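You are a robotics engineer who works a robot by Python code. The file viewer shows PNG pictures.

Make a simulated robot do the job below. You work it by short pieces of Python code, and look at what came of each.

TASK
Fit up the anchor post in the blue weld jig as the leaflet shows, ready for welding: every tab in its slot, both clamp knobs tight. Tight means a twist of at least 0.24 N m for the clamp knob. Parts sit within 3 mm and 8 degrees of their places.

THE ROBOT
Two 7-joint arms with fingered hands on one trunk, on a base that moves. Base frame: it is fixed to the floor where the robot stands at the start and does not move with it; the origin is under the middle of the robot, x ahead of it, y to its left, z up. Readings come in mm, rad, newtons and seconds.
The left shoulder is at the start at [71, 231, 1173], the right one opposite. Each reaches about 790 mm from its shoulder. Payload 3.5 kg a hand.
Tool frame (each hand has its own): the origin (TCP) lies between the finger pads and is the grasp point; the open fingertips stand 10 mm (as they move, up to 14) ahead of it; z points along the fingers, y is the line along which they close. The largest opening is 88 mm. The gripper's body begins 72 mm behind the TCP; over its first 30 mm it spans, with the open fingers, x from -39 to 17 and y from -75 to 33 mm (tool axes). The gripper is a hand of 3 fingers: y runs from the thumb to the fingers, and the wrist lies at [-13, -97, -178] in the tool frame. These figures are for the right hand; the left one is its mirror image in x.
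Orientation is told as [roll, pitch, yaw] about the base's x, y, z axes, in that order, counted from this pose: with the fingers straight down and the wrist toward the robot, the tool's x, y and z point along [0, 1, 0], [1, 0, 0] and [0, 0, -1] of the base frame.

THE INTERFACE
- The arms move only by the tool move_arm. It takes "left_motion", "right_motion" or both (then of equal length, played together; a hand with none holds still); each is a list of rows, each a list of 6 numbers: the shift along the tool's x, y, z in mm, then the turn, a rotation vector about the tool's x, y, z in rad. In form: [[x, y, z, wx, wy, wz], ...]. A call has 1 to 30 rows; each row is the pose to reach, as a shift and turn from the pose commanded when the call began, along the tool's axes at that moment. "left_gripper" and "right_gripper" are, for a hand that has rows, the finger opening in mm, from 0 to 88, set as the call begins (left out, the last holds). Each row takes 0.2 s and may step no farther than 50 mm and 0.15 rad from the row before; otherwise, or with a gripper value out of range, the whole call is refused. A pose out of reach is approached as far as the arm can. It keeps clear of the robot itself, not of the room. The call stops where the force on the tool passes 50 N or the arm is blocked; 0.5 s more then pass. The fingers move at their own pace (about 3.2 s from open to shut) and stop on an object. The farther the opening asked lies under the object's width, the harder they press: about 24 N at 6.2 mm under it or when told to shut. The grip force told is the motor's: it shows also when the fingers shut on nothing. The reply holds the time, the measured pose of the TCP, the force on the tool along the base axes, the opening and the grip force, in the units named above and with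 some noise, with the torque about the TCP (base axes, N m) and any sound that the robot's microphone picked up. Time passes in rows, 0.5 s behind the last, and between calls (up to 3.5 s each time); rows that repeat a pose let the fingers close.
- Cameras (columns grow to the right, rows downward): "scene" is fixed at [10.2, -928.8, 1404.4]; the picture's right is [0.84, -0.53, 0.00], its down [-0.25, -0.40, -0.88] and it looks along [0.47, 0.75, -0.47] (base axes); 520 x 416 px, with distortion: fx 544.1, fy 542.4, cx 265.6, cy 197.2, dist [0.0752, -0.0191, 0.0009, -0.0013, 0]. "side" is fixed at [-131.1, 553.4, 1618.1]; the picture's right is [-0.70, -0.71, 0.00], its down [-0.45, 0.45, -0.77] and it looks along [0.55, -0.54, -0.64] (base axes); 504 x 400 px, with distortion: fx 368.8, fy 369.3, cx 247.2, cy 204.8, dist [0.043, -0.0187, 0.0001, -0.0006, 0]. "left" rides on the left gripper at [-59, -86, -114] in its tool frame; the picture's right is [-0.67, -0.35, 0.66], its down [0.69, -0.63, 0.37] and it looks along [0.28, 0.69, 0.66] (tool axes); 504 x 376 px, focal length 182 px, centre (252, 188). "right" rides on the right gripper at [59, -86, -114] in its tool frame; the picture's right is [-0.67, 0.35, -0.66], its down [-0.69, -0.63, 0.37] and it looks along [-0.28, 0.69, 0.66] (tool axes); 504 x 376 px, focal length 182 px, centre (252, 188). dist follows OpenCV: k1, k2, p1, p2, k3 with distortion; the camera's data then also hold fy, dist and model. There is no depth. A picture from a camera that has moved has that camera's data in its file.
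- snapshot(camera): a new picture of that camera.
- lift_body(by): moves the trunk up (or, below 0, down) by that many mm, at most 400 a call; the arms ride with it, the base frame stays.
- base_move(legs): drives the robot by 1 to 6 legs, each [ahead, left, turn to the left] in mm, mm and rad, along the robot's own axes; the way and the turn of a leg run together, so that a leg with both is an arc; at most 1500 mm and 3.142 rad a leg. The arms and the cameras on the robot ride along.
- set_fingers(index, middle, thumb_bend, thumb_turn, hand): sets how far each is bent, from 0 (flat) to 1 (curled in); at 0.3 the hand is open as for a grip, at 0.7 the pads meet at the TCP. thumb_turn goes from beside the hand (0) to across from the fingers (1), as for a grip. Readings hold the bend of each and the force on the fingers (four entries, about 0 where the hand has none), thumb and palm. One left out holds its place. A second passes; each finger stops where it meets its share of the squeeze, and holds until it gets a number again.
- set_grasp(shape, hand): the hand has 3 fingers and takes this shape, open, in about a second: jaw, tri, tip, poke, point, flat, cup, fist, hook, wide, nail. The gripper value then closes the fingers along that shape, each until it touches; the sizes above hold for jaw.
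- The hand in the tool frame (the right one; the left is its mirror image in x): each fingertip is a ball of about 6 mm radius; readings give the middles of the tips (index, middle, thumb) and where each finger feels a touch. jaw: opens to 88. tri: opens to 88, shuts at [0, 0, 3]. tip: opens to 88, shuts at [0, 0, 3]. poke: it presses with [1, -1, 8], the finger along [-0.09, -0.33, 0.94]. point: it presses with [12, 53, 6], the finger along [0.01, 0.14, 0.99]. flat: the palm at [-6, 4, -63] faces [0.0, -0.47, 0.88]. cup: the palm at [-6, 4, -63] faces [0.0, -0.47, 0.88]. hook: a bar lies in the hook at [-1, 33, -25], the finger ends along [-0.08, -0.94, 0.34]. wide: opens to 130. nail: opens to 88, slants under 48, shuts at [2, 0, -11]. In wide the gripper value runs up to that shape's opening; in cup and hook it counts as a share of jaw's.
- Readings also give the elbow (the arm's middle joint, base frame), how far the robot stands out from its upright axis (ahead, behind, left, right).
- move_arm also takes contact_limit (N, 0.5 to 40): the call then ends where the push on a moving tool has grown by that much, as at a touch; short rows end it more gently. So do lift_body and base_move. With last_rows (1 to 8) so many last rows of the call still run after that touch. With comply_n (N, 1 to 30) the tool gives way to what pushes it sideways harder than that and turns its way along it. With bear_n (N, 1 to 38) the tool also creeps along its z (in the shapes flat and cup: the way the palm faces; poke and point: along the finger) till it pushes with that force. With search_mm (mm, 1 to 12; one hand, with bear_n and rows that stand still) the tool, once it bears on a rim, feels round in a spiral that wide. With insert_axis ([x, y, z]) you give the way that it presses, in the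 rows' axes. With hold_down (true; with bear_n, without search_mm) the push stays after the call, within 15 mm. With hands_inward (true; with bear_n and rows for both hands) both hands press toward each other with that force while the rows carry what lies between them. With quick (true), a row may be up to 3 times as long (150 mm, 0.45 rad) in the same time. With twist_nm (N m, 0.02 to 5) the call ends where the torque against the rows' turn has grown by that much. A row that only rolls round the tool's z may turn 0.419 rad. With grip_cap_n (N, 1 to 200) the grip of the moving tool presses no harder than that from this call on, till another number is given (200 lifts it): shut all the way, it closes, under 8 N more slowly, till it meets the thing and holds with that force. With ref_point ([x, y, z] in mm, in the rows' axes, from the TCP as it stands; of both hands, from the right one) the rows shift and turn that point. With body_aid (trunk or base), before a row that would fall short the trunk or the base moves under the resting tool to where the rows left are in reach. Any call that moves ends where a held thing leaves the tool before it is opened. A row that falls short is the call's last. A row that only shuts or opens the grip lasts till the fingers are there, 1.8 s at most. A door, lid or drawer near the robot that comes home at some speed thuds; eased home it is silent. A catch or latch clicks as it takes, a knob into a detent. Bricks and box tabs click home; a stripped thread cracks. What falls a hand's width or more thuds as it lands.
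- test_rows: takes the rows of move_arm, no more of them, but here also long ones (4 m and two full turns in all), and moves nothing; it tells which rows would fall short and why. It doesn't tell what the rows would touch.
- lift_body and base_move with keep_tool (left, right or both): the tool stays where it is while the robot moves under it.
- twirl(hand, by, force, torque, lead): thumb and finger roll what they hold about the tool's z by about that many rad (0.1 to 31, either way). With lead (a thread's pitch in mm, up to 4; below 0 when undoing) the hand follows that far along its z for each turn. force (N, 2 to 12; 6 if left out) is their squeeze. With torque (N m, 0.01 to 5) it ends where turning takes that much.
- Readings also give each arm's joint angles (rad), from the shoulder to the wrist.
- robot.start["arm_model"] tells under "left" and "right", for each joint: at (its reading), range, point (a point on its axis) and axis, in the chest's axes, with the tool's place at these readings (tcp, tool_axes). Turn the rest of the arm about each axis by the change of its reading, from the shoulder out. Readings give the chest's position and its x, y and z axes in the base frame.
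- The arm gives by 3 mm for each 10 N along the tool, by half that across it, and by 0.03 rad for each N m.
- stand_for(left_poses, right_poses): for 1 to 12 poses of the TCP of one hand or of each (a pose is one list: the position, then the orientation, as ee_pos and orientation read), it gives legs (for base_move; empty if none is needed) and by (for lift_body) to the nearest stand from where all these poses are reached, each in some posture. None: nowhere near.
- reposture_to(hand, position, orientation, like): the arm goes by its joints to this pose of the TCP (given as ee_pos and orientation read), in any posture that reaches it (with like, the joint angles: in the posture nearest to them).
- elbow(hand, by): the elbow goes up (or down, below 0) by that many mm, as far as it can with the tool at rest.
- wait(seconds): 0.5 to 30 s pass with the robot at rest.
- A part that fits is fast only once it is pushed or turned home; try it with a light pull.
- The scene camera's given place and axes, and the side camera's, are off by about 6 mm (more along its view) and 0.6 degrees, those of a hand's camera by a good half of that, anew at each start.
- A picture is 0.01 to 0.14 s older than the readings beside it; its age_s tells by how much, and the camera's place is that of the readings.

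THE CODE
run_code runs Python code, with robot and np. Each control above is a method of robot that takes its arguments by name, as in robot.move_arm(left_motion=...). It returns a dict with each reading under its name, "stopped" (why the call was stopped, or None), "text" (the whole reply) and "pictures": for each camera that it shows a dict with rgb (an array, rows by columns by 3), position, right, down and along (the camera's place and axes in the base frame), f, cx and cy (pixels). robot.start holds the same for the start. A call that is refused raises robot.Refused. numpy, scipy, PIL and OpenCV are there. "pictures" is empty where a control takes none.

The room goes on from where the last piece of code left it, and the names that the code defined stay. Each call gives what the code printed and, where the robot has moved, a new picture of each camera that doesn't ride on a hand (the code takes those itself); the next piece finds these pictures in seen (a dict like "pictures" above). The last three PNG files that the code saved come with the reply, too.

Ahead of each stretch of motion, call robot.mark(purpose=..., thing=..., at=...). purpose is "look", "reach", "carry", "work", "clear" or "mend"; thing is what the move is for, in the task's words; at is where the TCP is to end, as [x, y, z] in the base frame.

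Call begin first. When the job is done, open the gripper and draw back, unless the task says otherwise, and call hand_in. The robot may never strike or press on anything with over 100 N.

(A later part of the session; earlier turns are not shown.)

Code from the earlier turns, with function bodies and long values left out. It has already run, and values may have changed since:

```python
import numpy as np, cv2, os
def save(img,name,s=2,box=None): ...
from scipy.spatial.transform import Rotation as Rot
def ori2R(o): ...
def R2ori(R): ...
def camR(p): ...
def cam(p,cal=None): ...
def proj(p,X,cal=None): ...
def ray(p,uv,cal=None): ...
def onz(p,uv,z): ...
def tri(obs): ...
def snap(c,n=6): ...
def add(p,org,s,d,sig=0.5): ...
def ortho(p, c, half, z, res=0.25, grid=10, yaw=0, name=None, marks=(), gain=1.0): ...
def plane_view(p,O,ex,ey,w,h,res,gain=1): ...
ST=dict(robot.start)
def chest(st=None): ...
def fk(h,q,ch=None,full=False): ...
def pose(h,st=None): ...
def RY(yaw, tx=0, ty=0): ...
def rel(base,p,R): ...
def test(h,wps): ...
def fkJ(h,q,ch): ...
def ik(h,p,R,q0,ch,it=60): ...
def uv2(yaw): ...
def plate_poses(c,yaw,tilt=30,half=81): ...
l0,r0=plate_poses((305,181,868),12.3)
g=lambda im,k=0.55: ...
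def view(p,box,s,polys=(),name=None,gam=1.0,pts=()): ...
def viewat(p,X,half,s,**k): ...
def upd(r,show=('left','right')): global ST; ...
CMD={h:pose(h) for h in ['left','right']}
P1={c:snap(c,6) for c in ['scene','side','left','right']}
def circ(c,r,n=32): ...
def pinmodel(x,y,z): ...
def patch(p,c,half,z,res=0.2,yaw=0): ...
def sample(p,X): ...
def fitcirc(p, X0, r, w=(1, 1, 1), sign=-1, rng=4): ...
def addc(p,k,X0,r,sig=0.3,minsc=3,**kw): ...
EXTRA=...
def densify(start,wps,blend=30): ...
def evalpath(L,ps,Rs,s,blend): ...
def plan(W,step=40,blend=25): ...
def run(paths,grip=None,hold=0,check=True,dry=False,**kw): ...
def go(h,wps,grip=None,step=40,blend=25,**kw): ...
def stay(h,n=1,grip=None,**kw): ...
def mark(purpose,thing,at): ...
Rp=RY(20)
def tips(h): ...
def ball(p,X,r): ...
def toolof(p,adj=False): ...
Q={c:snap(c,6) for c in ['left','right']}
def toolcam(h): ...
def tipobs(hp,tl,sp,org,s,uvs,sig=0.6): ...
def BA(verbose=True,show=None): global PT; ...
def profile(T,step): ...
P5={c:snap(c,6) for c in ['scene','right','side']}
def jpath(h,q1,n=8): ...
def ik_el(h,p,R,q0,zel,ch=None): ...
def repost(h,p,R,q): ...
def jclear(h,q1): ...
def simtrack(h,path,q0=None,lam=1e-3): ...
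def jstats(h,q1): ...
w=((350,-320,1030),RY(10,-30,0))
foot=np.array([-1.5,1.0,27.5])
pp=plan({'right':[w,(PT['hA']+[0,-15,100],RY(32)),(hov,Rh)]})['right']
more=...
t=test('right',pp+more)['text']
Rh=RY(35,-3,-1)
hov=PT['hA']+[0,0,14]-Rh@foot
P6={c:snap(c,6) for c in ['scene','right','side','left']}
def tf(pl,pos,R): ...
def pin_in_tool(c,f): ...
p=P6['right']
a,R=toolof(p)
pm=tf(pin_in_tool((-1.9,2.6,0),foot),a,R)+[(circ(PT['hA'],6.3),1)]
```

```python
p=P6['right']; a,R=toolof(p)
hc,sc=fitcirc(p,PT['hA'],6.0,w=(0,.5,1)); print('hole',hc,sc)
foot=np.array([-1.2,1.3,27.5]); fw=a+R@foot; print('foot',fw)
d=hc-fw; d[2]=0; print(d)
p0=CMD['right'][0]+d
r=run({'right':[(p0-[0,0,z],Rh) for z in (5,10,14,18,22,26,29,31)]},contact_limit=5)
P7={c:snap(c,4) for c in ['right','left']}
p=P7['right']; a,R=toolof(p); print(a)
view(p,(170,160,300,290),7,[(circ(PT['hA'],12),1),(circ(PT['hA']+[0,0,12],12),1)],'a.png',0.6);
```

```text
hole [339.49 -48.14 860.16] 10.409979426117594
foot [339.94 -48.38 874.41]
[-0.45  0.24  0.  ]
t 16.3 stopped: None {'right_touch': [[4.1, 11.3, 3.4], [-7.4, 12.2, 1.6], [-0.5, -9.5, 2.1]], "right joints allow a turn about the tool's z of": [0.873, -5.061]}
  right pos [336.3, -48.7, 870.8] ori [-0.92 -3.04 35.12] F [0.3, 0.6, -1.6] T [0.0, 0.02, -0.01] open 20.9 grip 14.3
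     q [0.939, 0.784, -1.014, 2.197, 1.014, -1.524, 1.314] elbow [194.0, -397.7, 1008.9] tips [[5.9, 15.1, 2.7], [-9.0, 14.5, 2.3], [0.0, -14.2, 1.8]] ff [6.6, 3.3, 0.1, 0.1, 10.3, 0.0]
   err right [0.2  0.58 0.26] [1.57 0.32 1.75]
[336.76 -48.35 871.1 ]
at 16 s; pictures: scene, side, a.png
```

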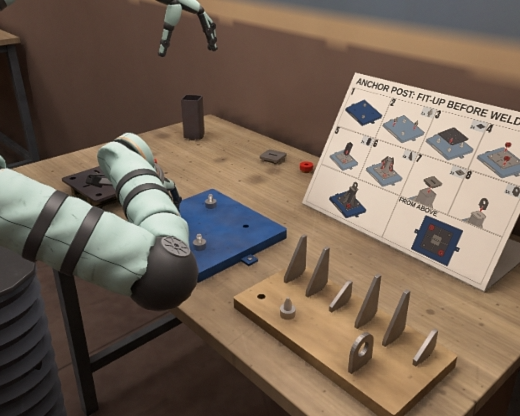

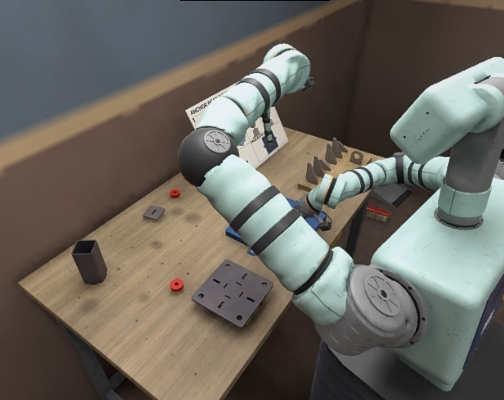

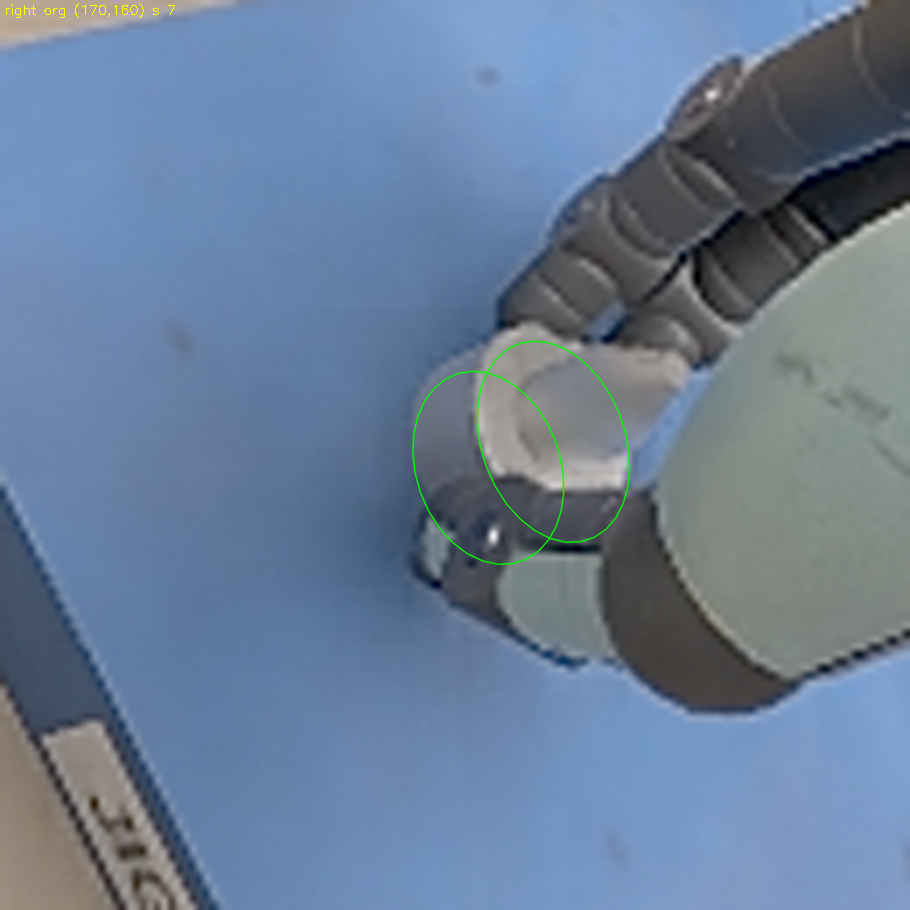

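```python
p0=CMD['right'][0]
r=run({'right':[(p0-[0,0,z],Rh) for z in (1.2,2.4)]},contact_limit=4)
pinseat=np.array(r['right_ee_pos'])
mark('clear','first locating pin',p0+[0,0,60])
p0,Rc_=CMD['right']
run({'right':[(p0,Rc_),(p0+[0,0,0.5],Rc_)]},{'right':40})
P8={c:snap(c,4) for c in ['right','left']}
p=P8['right']; a,R=toolof(p); print(a,CMD['right'][0])
view(p,(170,160,300,290),7,pinmodel(339.6,-48.4,860.2),'a.png',0.6);
```

```text
t 17.4 stopped: stopped in row 2 (right hand): the force on the tool changed by as much as was asked; the commanded pose now lies on the row's line, as far along as the tool got {'right_touch': [[3.9, 12.0, 3.0], [-7.4, 12.7, 2.7], [-0.2, -10.1, 2.1]], "right joints allow a turn about the tool's z of": [0.873, -5.061], 'stopped in row 2 (right hand)': "the force on the tool changed by as much as was asked; the commanded pose now lies on the row's line, as far along as the tool got"}
  right pos [336.6, -49.6, 870.1] ori [-0.92 -3.04 35.12] F [-0.6, 0.3, 0.3] T [0.01, 0.01, -0.01] open 20.9 grip 13.6
     q [0.937, 0.785, -1.014, 2.197, 1.012, -1.522, 1.312] elbow [194.0, -397.7, 1008.9] tips [[5.9, 15.1, 2.7], [-9.0, 14.5, 2.3], [0.0, -14.2, 1.8]] ff [7.1, 3.5, 0.0, 0.0, 10.4, 0.0]
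t 19.3 stopped: None {'right_touch': [None, None, [2.8, -35.8, 10.2]], "right joints allow a turn about the tool's z of": [0.873, -5.061]}
  right pos [336.3, -49.4, 871.3] ori [-0.69 -2.86 35.01] F [0.2, 0.9, 2.8] T [-0.04, 0.09, 0.02] open 43.6 grip 0.2
     q [0.939, 0.785, -1.014, 2.197, 1.019, -1.525, 1.316] elbow [192.7, -396.6, 1010.6] tips [[6.7, 25.3, 3.0], [-9.5, 25.4, 2.8], [0.2, -31.3, 3.0]] ff [0.1, 0.0, 0.0, 0.0, 2.7, 0.0]
   err right [-0.3  0.2  0.7] [ 1.55  4.75 -1.79]
[336.59 -49.09 871.72] [336.6 -49.6 870.6]
at 19 s; pictures: scene, side, a.png
```

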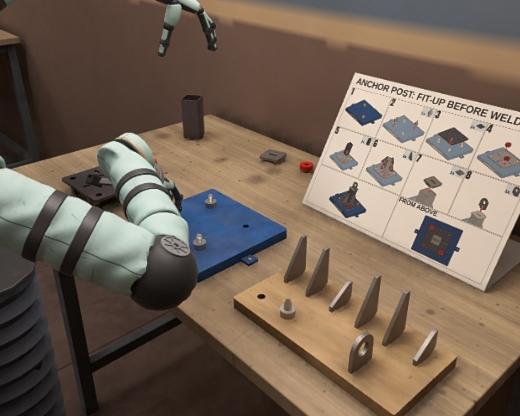

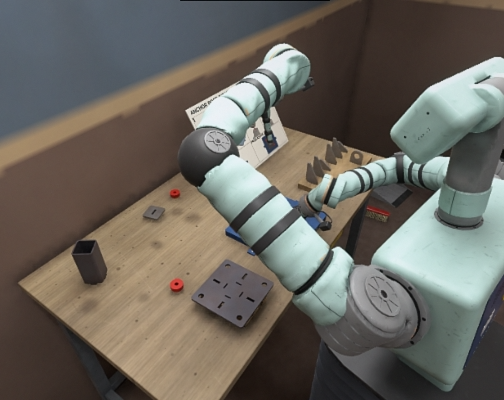

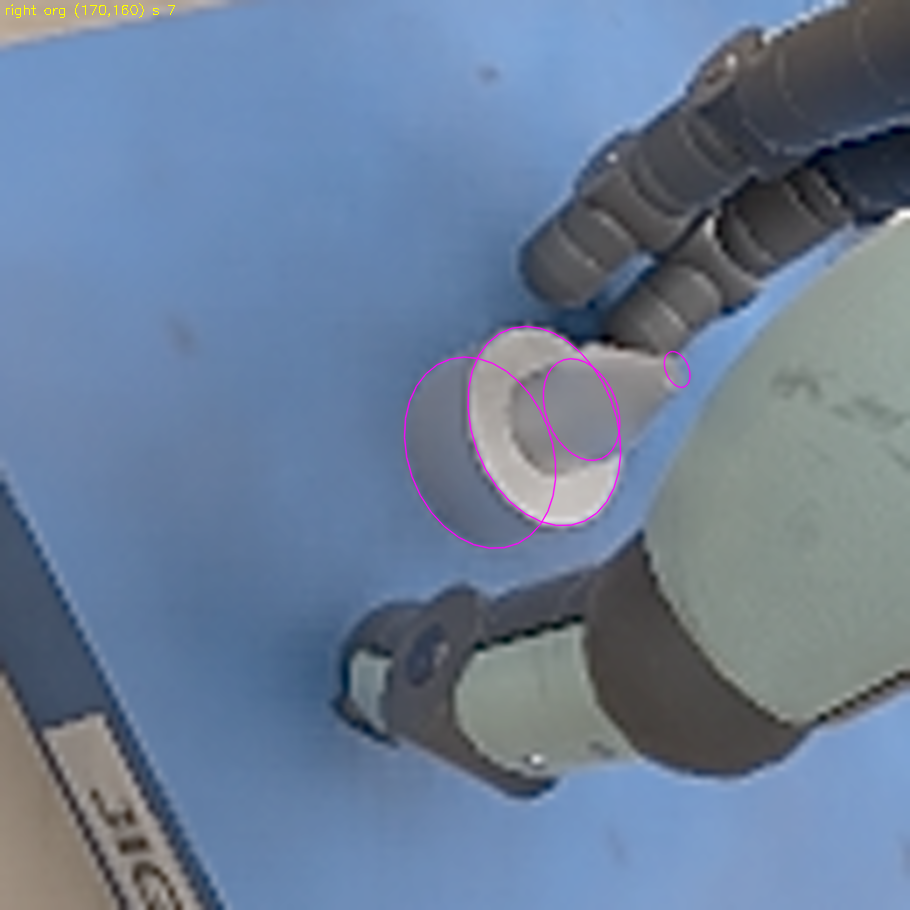

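```python
def resync(h,pic,k=0.6):
    a,R=toolof(pic); p,Rr=pose(h); a=0.8*a+0.2*p
    p0,R0_=CMD[h]
    CMD[h]=(p0+k*(a-p0),Rot.from_rotvec(k*0.5*(Rot.from_matrix(R@R0_.T).as_rotvec()+Rot.from_matrix(Rr@R0_.T).as_rotvec())).as_matrix()@R0_)
p0,Rc_=CMD['right']; CMD['right']=(p0+[0,0.5,0],Rc_)
tgt=np.r_[PT['pc2'][:2],871.0]+Rp@np.array([1.7,-1.2,0])
mark('reach','second locating pin',tgt)
go('right',[(p0+[0,0,65],Rc_),(tgt+[-5,0,70],Rp),(tgt+[0,0,4],Rp)],grip=38)
P9={c:snap(c,4) for c in ['right','left','scene']}
p=P9['right']; a,R=toolof(p); print(a,CMD['right'][0]); resync('right',p)
print(fitcirc(p,PT['pc2'],12,w=(0,0,1),sign=1),PT['pc2'])
view(p,(170,160,300,290),7,pinmodel(*PT['pc2'][:2],860.2),'a.png',0.6);
```

```text
t 22.7 stopped: None {"right joints allow a turn about the tool's z of": [1.745, -4.363]}
  right pos [387.2, -400.9, 874.1] ori [-0.23 -0.11 20.  ] F [0.2, -0.1, -0.1] T [-0.01, 0.0, 0.01] open 38.3 grip 0.0
     q [0.478, 1.574, -0.632, 1.868, 1.574, -0.723, 0.346] elbow [37.9, -536.5, 1143.9] tips [[4.9, 23.9, 2.4], [-9.7, 24.4, 3.0], [0.5, -24.1, 1.7]] ff [0.1, 0.0, 0.0, 0.0, 0.0, 0.1]
   err right [-0.59 -1.05 -0.9 ] [-3.07 -3.25 -0.07]
[ 386.12 -399.8   876.2 ] [ 387.79 -399.85  875.  ]
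(array([ 389.2 , -400.34,  872.37]), np.float64(6.100303806546276)) [ 389.5  -401.04  872.37]
at 23 s; pictures: scene, side, a.png
```

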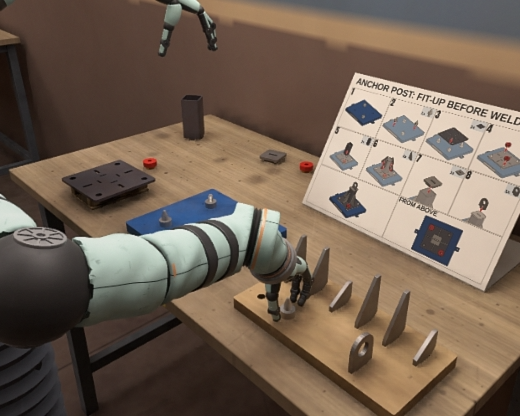

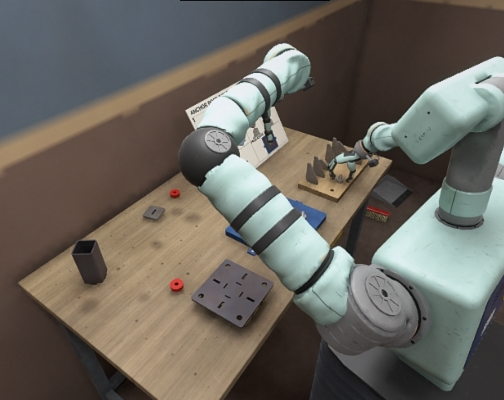

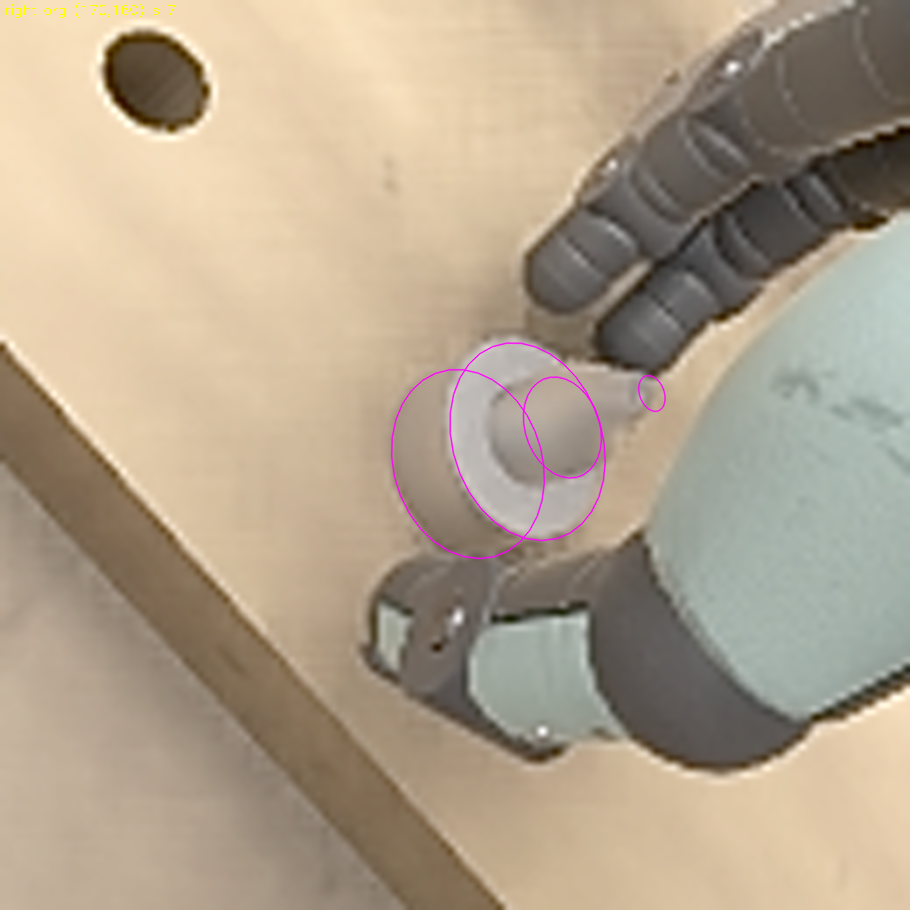

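```python
tgt=CMD['right'][0]+[1.1,0.6,-5.5]
run({'right':[(tgt,Rp)]*5},{'right':12},grip_cap_n=14)
assert ST['right_grasp_force']>8 and 18<ST['right_opening']<25
foot=np.array([-1.5,1.5,27.5]); Rh=RY(30,-1.5,-0.5)
hov=PT['hB']+[0,0.8,14]-Rh@foot
mark('carry','second locating pin',hov-[0,0,31])
pp=plan({'right':[(tgt+[0,0,70],Rp),((400,-290,960),RY(25)),(hov+[0,-8,45],Rh),(hov,Rh)]})['right']
pp=[(tgt+[0,0,3],Rp)]+pp
run({'right':pp})
P10={c:snap(c,6) for c in ['scene','right','side','left']}
p=P10['right']; a,R=toolof(p); print(a,np.degrees(R2ori(R)),hov)
pm=tf(pin_in_tool((-1.7,2.6,0),foot),a,R)+[(circ(PT['hB'],6.0),1)]
view(p,(170,160,300,290),7,pm,'a.png',0.6)
viewat(P10['scene'],a-[0,0,20],30,14,polys=pm,name='b.png',gam=0.7)
viewat(P10['left'],a-[0,0,20],30,14,polys=pm,name='c.png',gam=0.6)
print(fitcirc(p,PT['hB'],6.0,w=(0,.5,1)))
```

```text
t 23.9 stopped: None {'left_mean force': [-0.14, -0.02, -0.09], 'right_mean force': [-0.64, -0.3, 0.11], 'right_touch': [[3.0, 11.5, 3.1], [-7.9, 10.7, 2.8], [0.0, -10.1, 2.1]], "right joints allow a turn about the tool's z of": [1.745, -4.363]}
  right pos [386.7, -399.9, 869.5] ori [-0.23  0.   20.  ] F [-1.4, 0.1, 0.2] T [0.0, 0.02, -0.02] open 19.6 grip 13.6
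     q [0.478, 1.559, -0.639, 1.859, 1.56, -0.724, 0.347] elbow [39.1, -532.5, 1137.8] tips [[4.5, 14.5, 3.5], [-9.5, 15.0, 2.6], [-0.2, -13.8, 1.3]] ff [7.5, 4.1, 0.1, 0.1, 12.5, 0.0]
   err right [-1.32 -0.55 -0.47] [-3.76 -1.37 -0.07]
t 27.2 stopped: None {'right_touch': [[4.4, 11.5, 3.4], [-8.2, 11.4, 2.8], [0.1, -10.2, 2.0]], "right joints allow a turn about the tool's z of": [1.396, -4.538]}
  right pos [466.7, -137.4, 901.1] ori [-0.34 -1.66 29.79] F [0.9, -0.7, -0.9] T [0.04, -0.01, 0.03] open 19.5 grip 14.1
     q [1.038, 0.916, -0.871, 1.799, 1.283, -1.271, 0.883] elbow [200.9, -421.8, 1058.7] tips [[4.5, 14.5, 3.5], [-9.5, 15.0, 2.6], [-0.2, -13.8, 1.3]] ff [7.8, 4.4, 0.0, 0.0, 12.3, 0.0]
   err right [-0.1   1.03 -0.51] [ 3.77 -1.09 -3.64]
[ 465.63 -138.03  902.34] [-0.33 -1.51 29.76] [ 466.8  -138.43  901.61]
(array([ 468.99, -137.82,  860.17]), np.float64(9.747200381668184))
at 27 s; pictures: scene, side, a.png, b.png, c.png
```

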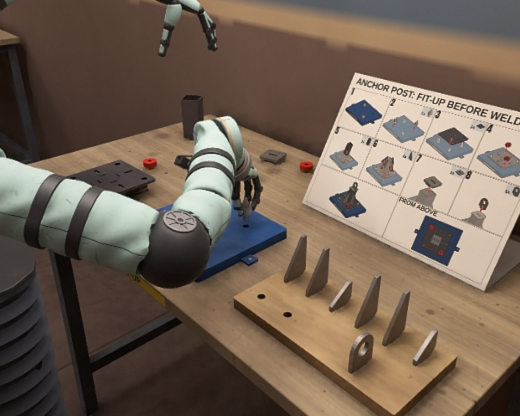

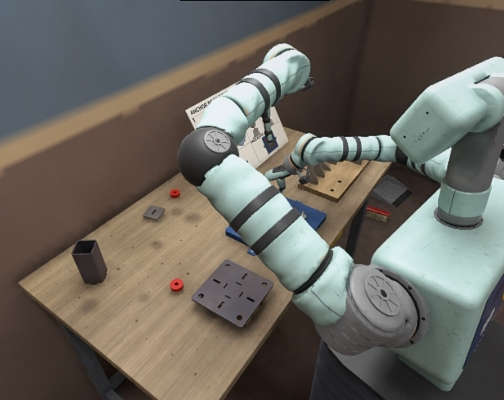

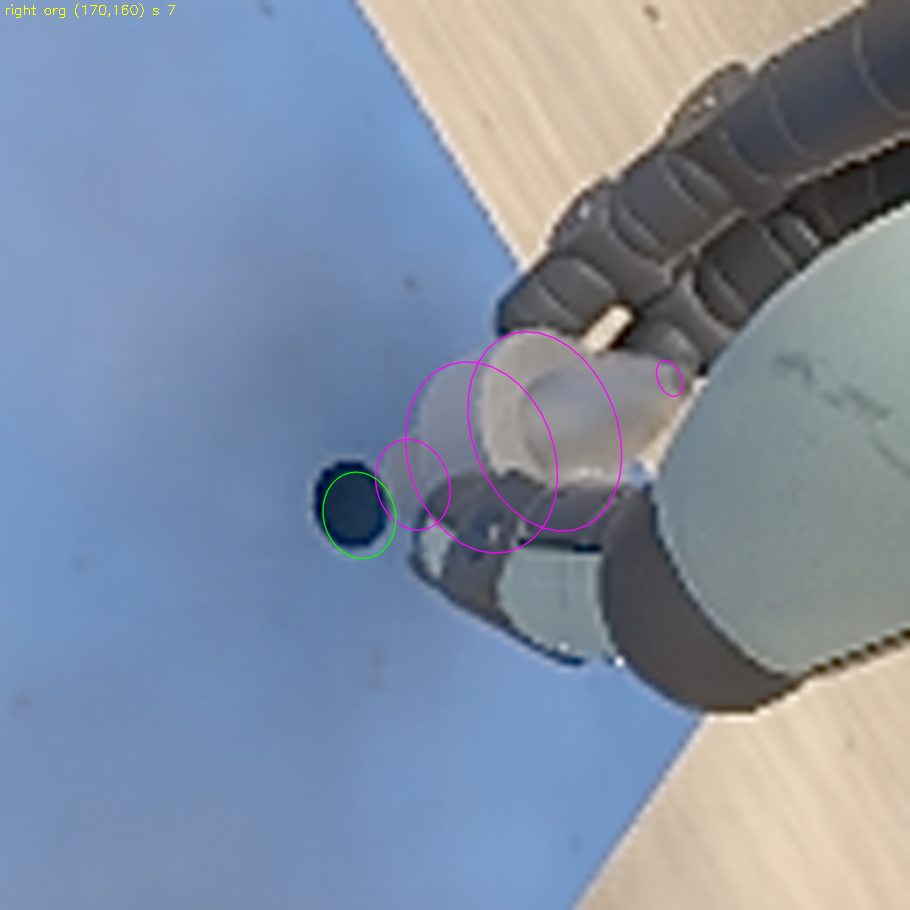

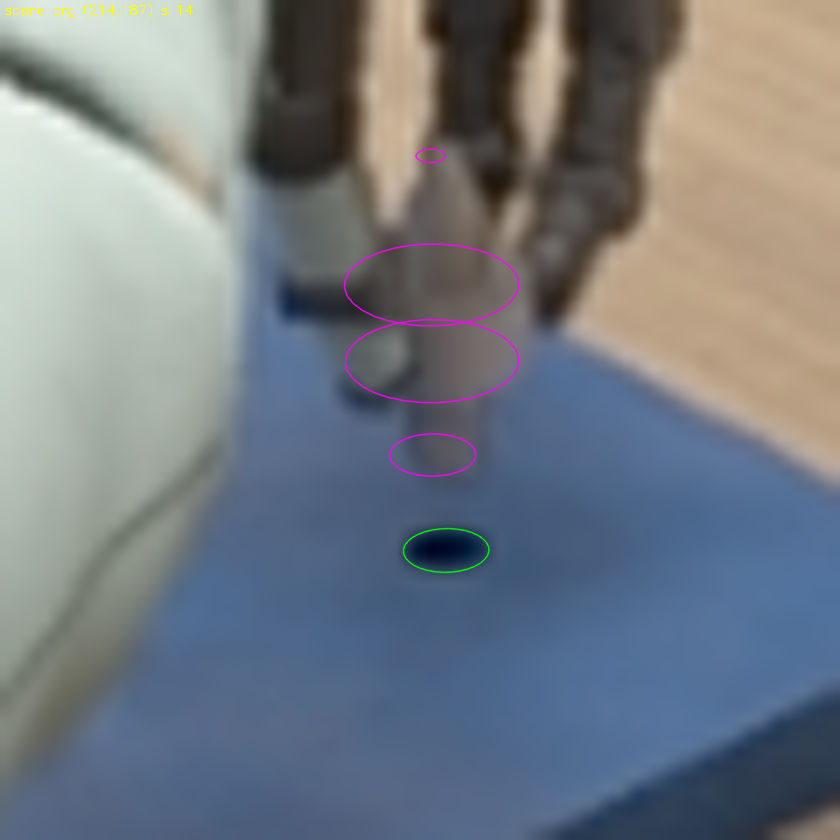

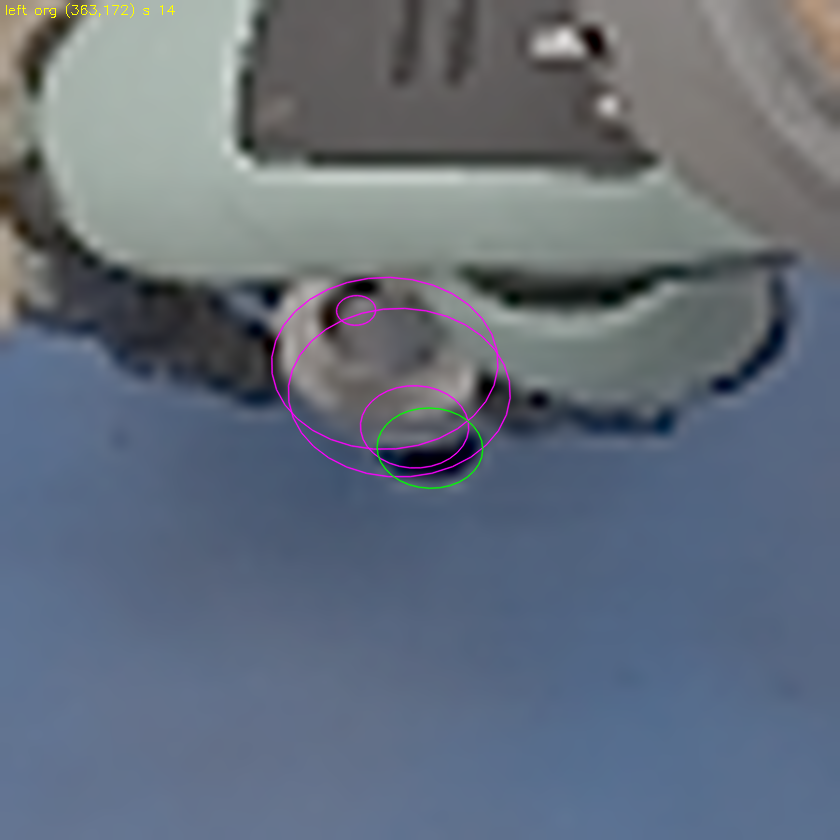

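```python
p=P10['right']; a,R=toolof(p)
hc,sc=fitcirc(p,PT['hB'],6.0,w=(0,.5,1)); fw=a+R@foot; d=hc-fw; d[2]=0; print(d)
p0=CMD['right'][0]+d
r=run({'right':[(p0-[0,0,z],Rh) for z in (5,10,14,18,22,26,29,31,32.5,34)]},contact_limit=4)
P11={c:snap(c,4) for c in ['right','scene']}
p=P11['right']; a,R=toolof(p); print(a)
view(p,(170,160,300,290),7,pinmodel(*hc),'a.png',0.6)
viewat(P11['scene'],a,30,14,polys=pinmodel(*PT['hB']),name='b.png',gam=0.7);
```

```text
[0.61 0.54 0.  ]
t 29.9 stopped: stopped in row 10 (right hand): the force on the tool changed by as much as was asked; the commanded pose now lies on the row's line, as far along as the tool got {'right_touch': [[3.8, 12.3, 2.6], [-7.3, 11.3, 3.4], [0.5, -11.2, 2.2]], "right joints allow a turn about the tool's z of": [1.571, -2.269], 'stopped in row 10 (right hand)': "the force on the tool changed by as much as was asked; the commanded pose now lies on the row's line, as far along as the tool got"}
  right pos [468.3, -138.7, 870.0] ori [-0.29 -1.6  29.74] F [0.0, 0.4, -0.4] T [-0.02, 0.0, 0.0] open 18.9 grip 14.1
     q [0.988, 0.883, -0.888, 1.759, 1.21, -1.21, 0.85] elbow [195.4, -413.4, 1041.6] tips [[4.5, 14.5, 3.5], [-9.2, 15.4, 2.9], [-1.0, -14.9, 1.3]] ff [7.3, 4.6, 0.0, 0.0, 11.9, 0.0]
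[ 467.55 -138.61  871.25]
at 30 s; pictures: scene, side, a.png, b.png
```

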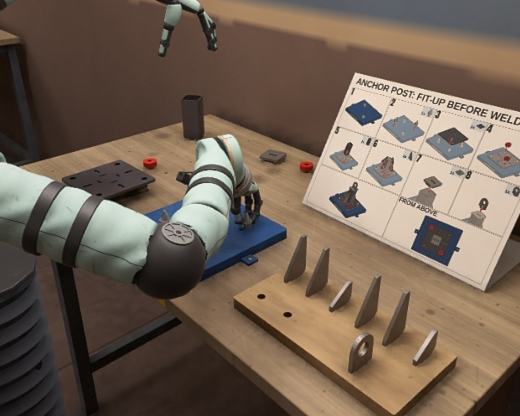

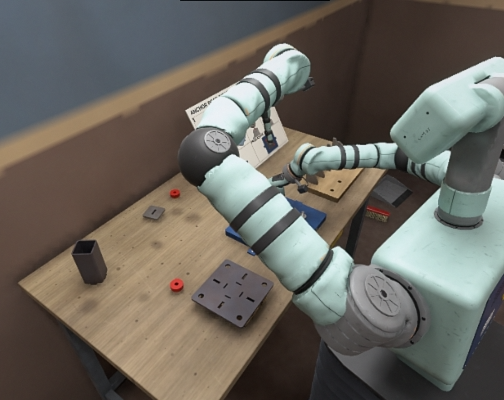

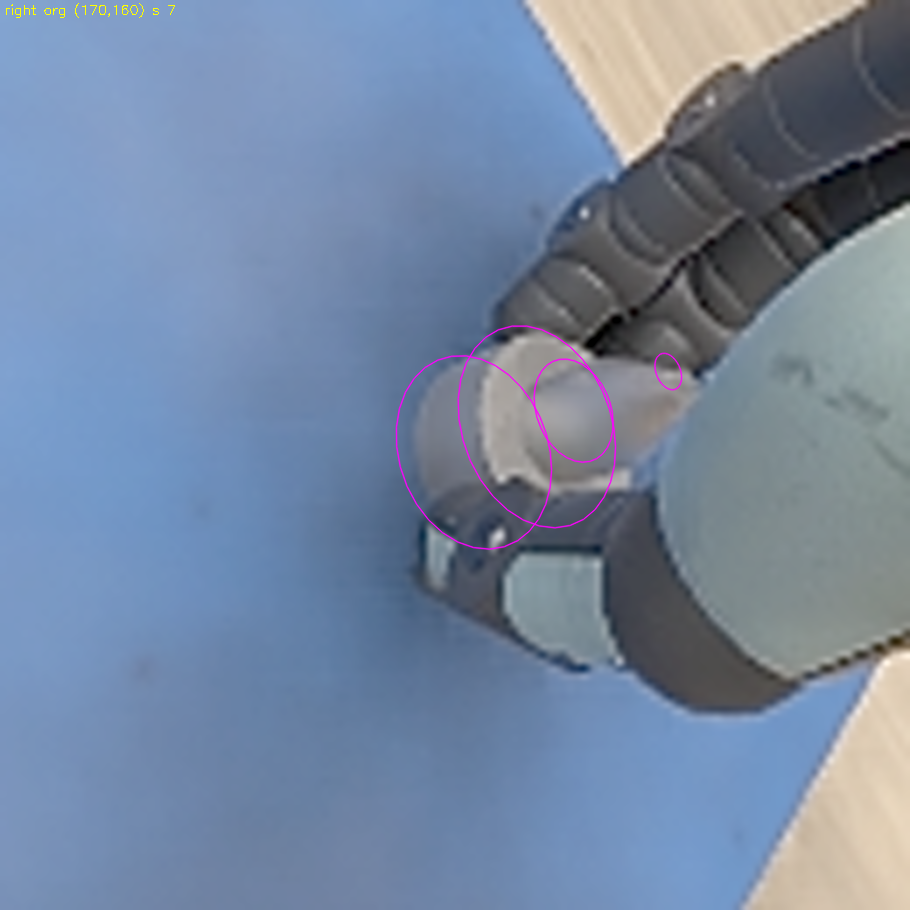

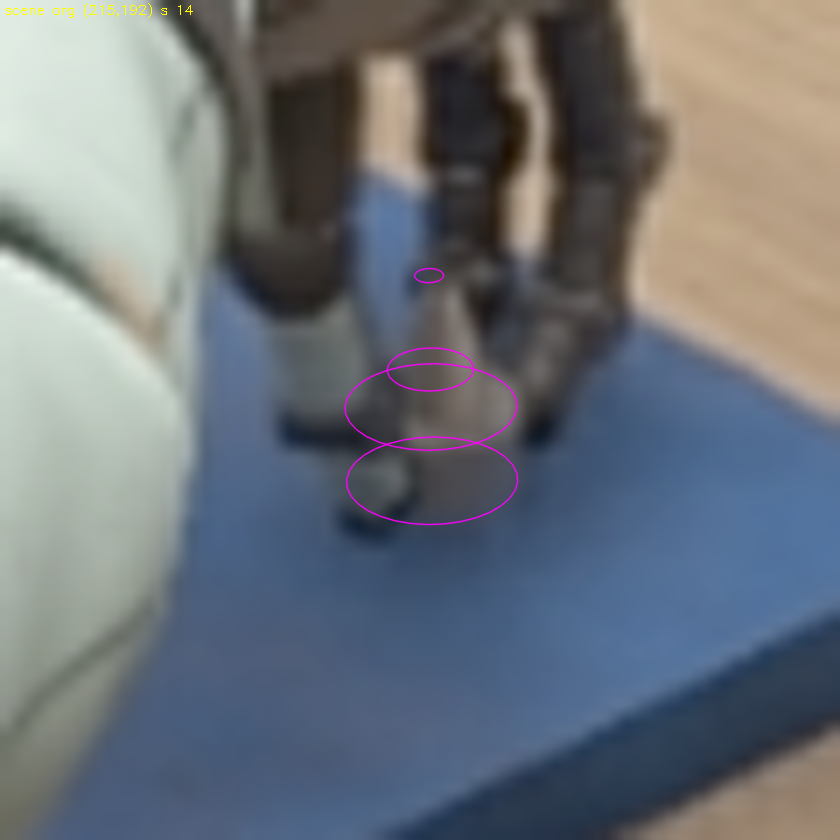

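```python
p0,Rc_=CMD['right']; CMD['right']=(p0+[-0.3,0.3,0.4],Rc_); p0=CMD['right'][0]
mark('clear','second locating pin',p0+[0,0,70])
run({'right':[(p0,Rc_),(p0+[0,0,0.7],Rc_)]},{'right':36})
p=P6['right']
addc(p,'hA',PT['hA'],6.0,w=(0,.5,1)); addc(p,'hB',PT['hB'],6.0,w=(0,.5,1)); addc(p,'c1',PT['c1'],12.3,w=(1,0,0),sign=1)
add(p,(0,0),2.5,dict(earL=(542,404),k1=(499,90),cap=(753,315),sR=(369,150),sF=(422,85),t2=(531,185),lfTL=(1173,367)),0.5)
def plate_pts(c,yaw):
    ex,ey=uv2(yaw); c=np.array(c,float); return dict(phFR=c+56*ex-56*ey,phFL=c+56*ex+56*ey,phNR=c-56*ex-56*ey,phNL=c-56*ex+56*ey)
pp_=plate_pts((304.5,181,874.7),12.4)
for p,ks in [(P6['right'],['phFR','phNR']),(P1['side'],list(pp_)),(P5['scene'],list(pp_)),(Q['left'],['phFR'])]:
    for k in ks: addc(p,k,pp_[k],6.6,rng=3)
addc(P10['right'],'hB',PT['hB'],6.0,w=(0,.5,1))
addc(P10['right'],'c2',PT['c2'],12.3,w=(1,0,0),sign=1)
for k in ['phFR','phFL']: addc(P10['right'],k,pp_[k],6.6,rng=4)
EXTRA+=[lambda c,X:np.diff([X[k][2] for k in('phFR','phNR','phNL')])/0.1,
 lambda c,X:(X['phFR']+X['phNL']-X['phFL']-X['phNR'])[:2]/0.1,
 lambda c,X:((X['phFR']-X['phNL'])[:2]-np.array([(X['phFL']-X['phNR'])[1],-(X['phFL']-X['phNR'])[0]]))/0.1,
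 lambda c,X:(np.linalg.norm(X['phFR']-X['phNL'])-np.linalg.norm(X['hA']-X['hB']))/0.1]
BA(show=['hA','hB','c1','c2','s1','t1','k1','k2','cap']+list(pp_))
PC=(PT['phFR']+PT['phNL'])/2; d=PT['phFR']-PT['phNL']; PYAW=np.degrees(np.arctan2(d[1],d[0]))+45
JC=(PT['hA']+PT['hB'])/2; d=PT['hB']-PT['hA']; JYAW=np.degrees(np.arctan2(d[1],d[0]))+45
print(PC,PYAW,JC,JYAW,np.linalg.norm(d)/2**.5)
def rect(c,yaw,hx,hy,off=(0,0)):
    ex,ey=uv2(yaw); c=np.array(c,float)+off[0]*ex+off[1]*ey
    return np.array([c+a*hx*ex+b*hy*ey for a,b in [(1,1),(1,-1),(-1,-1),(-1,1),(1,1)]])
def platemodel(c,yaw,th=6):
    m=[rect(c,yaw,75,75),(rect(np.array(c)-[0,0,th],yaw,75,75),2)]+[circ(X,6.6) for X in plate_pts(c,yaw).values()]
    for k in range(4): m+=[rect(c,yaw+90*k,10.5,3.5,(50.5,0)),rect(c,yaw+90*k,2,8.5,(23.5,0))]
    return m
view(P6['right'],(0,0,230,120),6,platemodel(PC,PYAW),'a.png',0.6)
viewat(P5['scene'],PC,50,10,polys=platemodel(PC,PYAW),name='b.png',gam=0.6)
view(P10['right'],(0,0,504,376),2.5,platemodel(PC,PYAW),'c.png',pts=list(PT.values()));
```

```text
t 31.6 stopped: None {"right joints allow a turn about the tool's z of": [1.571, -2.269]}
  right pos [468.1, -138.5, 870.0] ori [-0.23 -1.6  29.85] F [1.7, -0.3, 0.2] T [0.02, 0.03, 0.05] open 38.6 grip 0.0
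     q [0.988, 0.883, -0.888, 1.761, 1.208, -1.211, 0.852] elbow [195.4, -413.4, 1041.6] tips [[4.5, 24.0, 2.5], [-10.2, 23.3, 2.7], [-0.1, -28.2, 2.6]] ff [0.0, 0.0, 0.0, 0.1, 0.1, 0.0]
   err right [ 0.1 -0.1 -1.1] [0.87 0.5  2.03]
right hA [339.49 -48.14 860.16] d [-0.2  1.6] score 10.4
right hB [ 470.29 -138.32  860.17] d [0.7 1.3] score 10.8
right c1 [ 359.18 -157.72  872.71] d [-0.5  1.9] score 8.4
right phFR [371.52 141.93 874.7 ] d [0.3 3.6] score 10.5
right phNR [261.13 117.28 874.7 ] d [-0.7  3. ] score 14.3
side phFR [373.82 135.63 874.7 ] d [ 2.6 -2.7] score 6.8
side phFL [347.07 246.92 874.7 ] d [-0.1 -0.8] score 11.9
side phNR [261.83 113.08 874.7 ] d [ 0.  -1.2] score 8.3
side phNL [237.78 222.47 874.7 ] d [ 0.  -1.2] score 11.7
scene phFR [371.02 140.43 874.7 ] d [-0.2  2.1] score 9.0
scene phFL [347.37 249.02 874.7 ] d [0.2 1.3] score 9.2
scene phNR [261.93 115.88 874.7 ] d [0.1 1.6] score 8.6
scene phNL [238.38 224.87 874.7 ] d [0.6 1.2] score 8.3
left phFR [370.32 138.93 874.7 ] d [-0.9  0.6] score 13.7
right hB [ 468.99 -137.82  860.17] d [-0.6  1.8] score 9.7
right c2 [448.78 -28.02 872.7 ] d [-0.8  1.7] score 8.3
cost 52.18509219041579 247
scene [ 2.64 -0.2  -8.99] [ 3.02  1.19 -1.97] sd [1.97 1.94 2.66] [1.89 1.96 1.78]
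side [-0.68 -1.95  3.06] [-0.78 -7.76  1.84] sd [2.65 2.68 2.96] [2.36 2.32 2.24]
left [ 1.83  2.59 -2.81] [-2.97  1.68  2.52] sd [0.77 0.72 1.39] [2.48 2.56 2.03]
right [ 1.18 -0.09  3.48] [-1.57 -7.77  3.1 ] sd [0.5  0.49 1.02] [1.91 2.   1.73]
adj [('l', [-0.9, -0.1, 0.2], [0.4, 1.5, -0.3]), ('r', [-1.2, 0.4, 0.5], [-0.1, 1.5, 1.3]), ('r', [0.7, 0.0, -0.6], [1.8, -1.1, -0.8]), ('l', [0.1, 0.4, -0.1], [0.7, -0.2, -0.5]), ('r', [0.0, -0.6, 0.1], [0.1, 0.6, -0.6]), ('r', [0.4, -0.7, -0.1], [-0.4, -0.2, -0.4])]
c1 [ 359.17 -158.82  872.62] [0.89 0.63 0.99] [0.3, 0.2, 0.3, 0.2, 0.1, 1.1, 0.1, 0.2]
c2 [449.09 -28.79 872.61] [0.96 0.73 0.99] [0.0, 0.1, 0.0, 0.2, 0.1, 0.1, 0.0]
cap [715.83 142.43 854.1 ] [2.18 1.5  1.9 ] [0.1, 0.2, 0.1, 0.4]
hA [339.12 -48.87 860.25] [0.9  0.7  1.01] [0.1, 0.2, 0.0, 0.2, 0.0, 0.1]
hB [ 469.16 -138.78  860.26] [0.96 0.65 1.01] [0.0, 0.1, 0.2, 0.1, 0.2, 0.3, 0.0, 0.2, 0.0]
k1 [429.9  262.63 859.86] [1.27 1.52 1.3 ] [0.3, 0.2, 0.3, 0.4, 0.2]
k2 [746.59  39.32 859.88] [1.76 1.26 1.31] [0.1, 0.1, 0.1, 0.3, 0.1, 0.2, 0.1]
phFL [345.7  248.45 876.17] [1.15 1.23 1.11] [0.1, 0.1, 0.2, 0.1]
phFR [369.79 139.27 876.19] [1.03 1.04 1.11] [0.0, 0.2, 0.1, 0.1, 0.8, 0.2, 0.1]
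phNL [236.53 224.36 876.18] [1.13 1.23 1.12] [0.1, 0.2]
phNR [260.61 115.19 876.18] [1.01 1.05 1.11] [0.0, 0.1, 0.1]
s1 [ 359.21 -158.87  886.83] [0.91 0.65 1.03] [0.2, 0.3, 0.3, 0.3, 0.2]
t1 [580.77  80.07 839.99] [1.37 1.15 1.35] [0.1, 0.1, 0.1]
[303.16 181.82 876.18] 12.440298879267822 [404.14 -93.82 860.25] 10.33916434386768 111.79384646464817
at 32 s; pictures: scene, side, a.png, b.png, c.png
```

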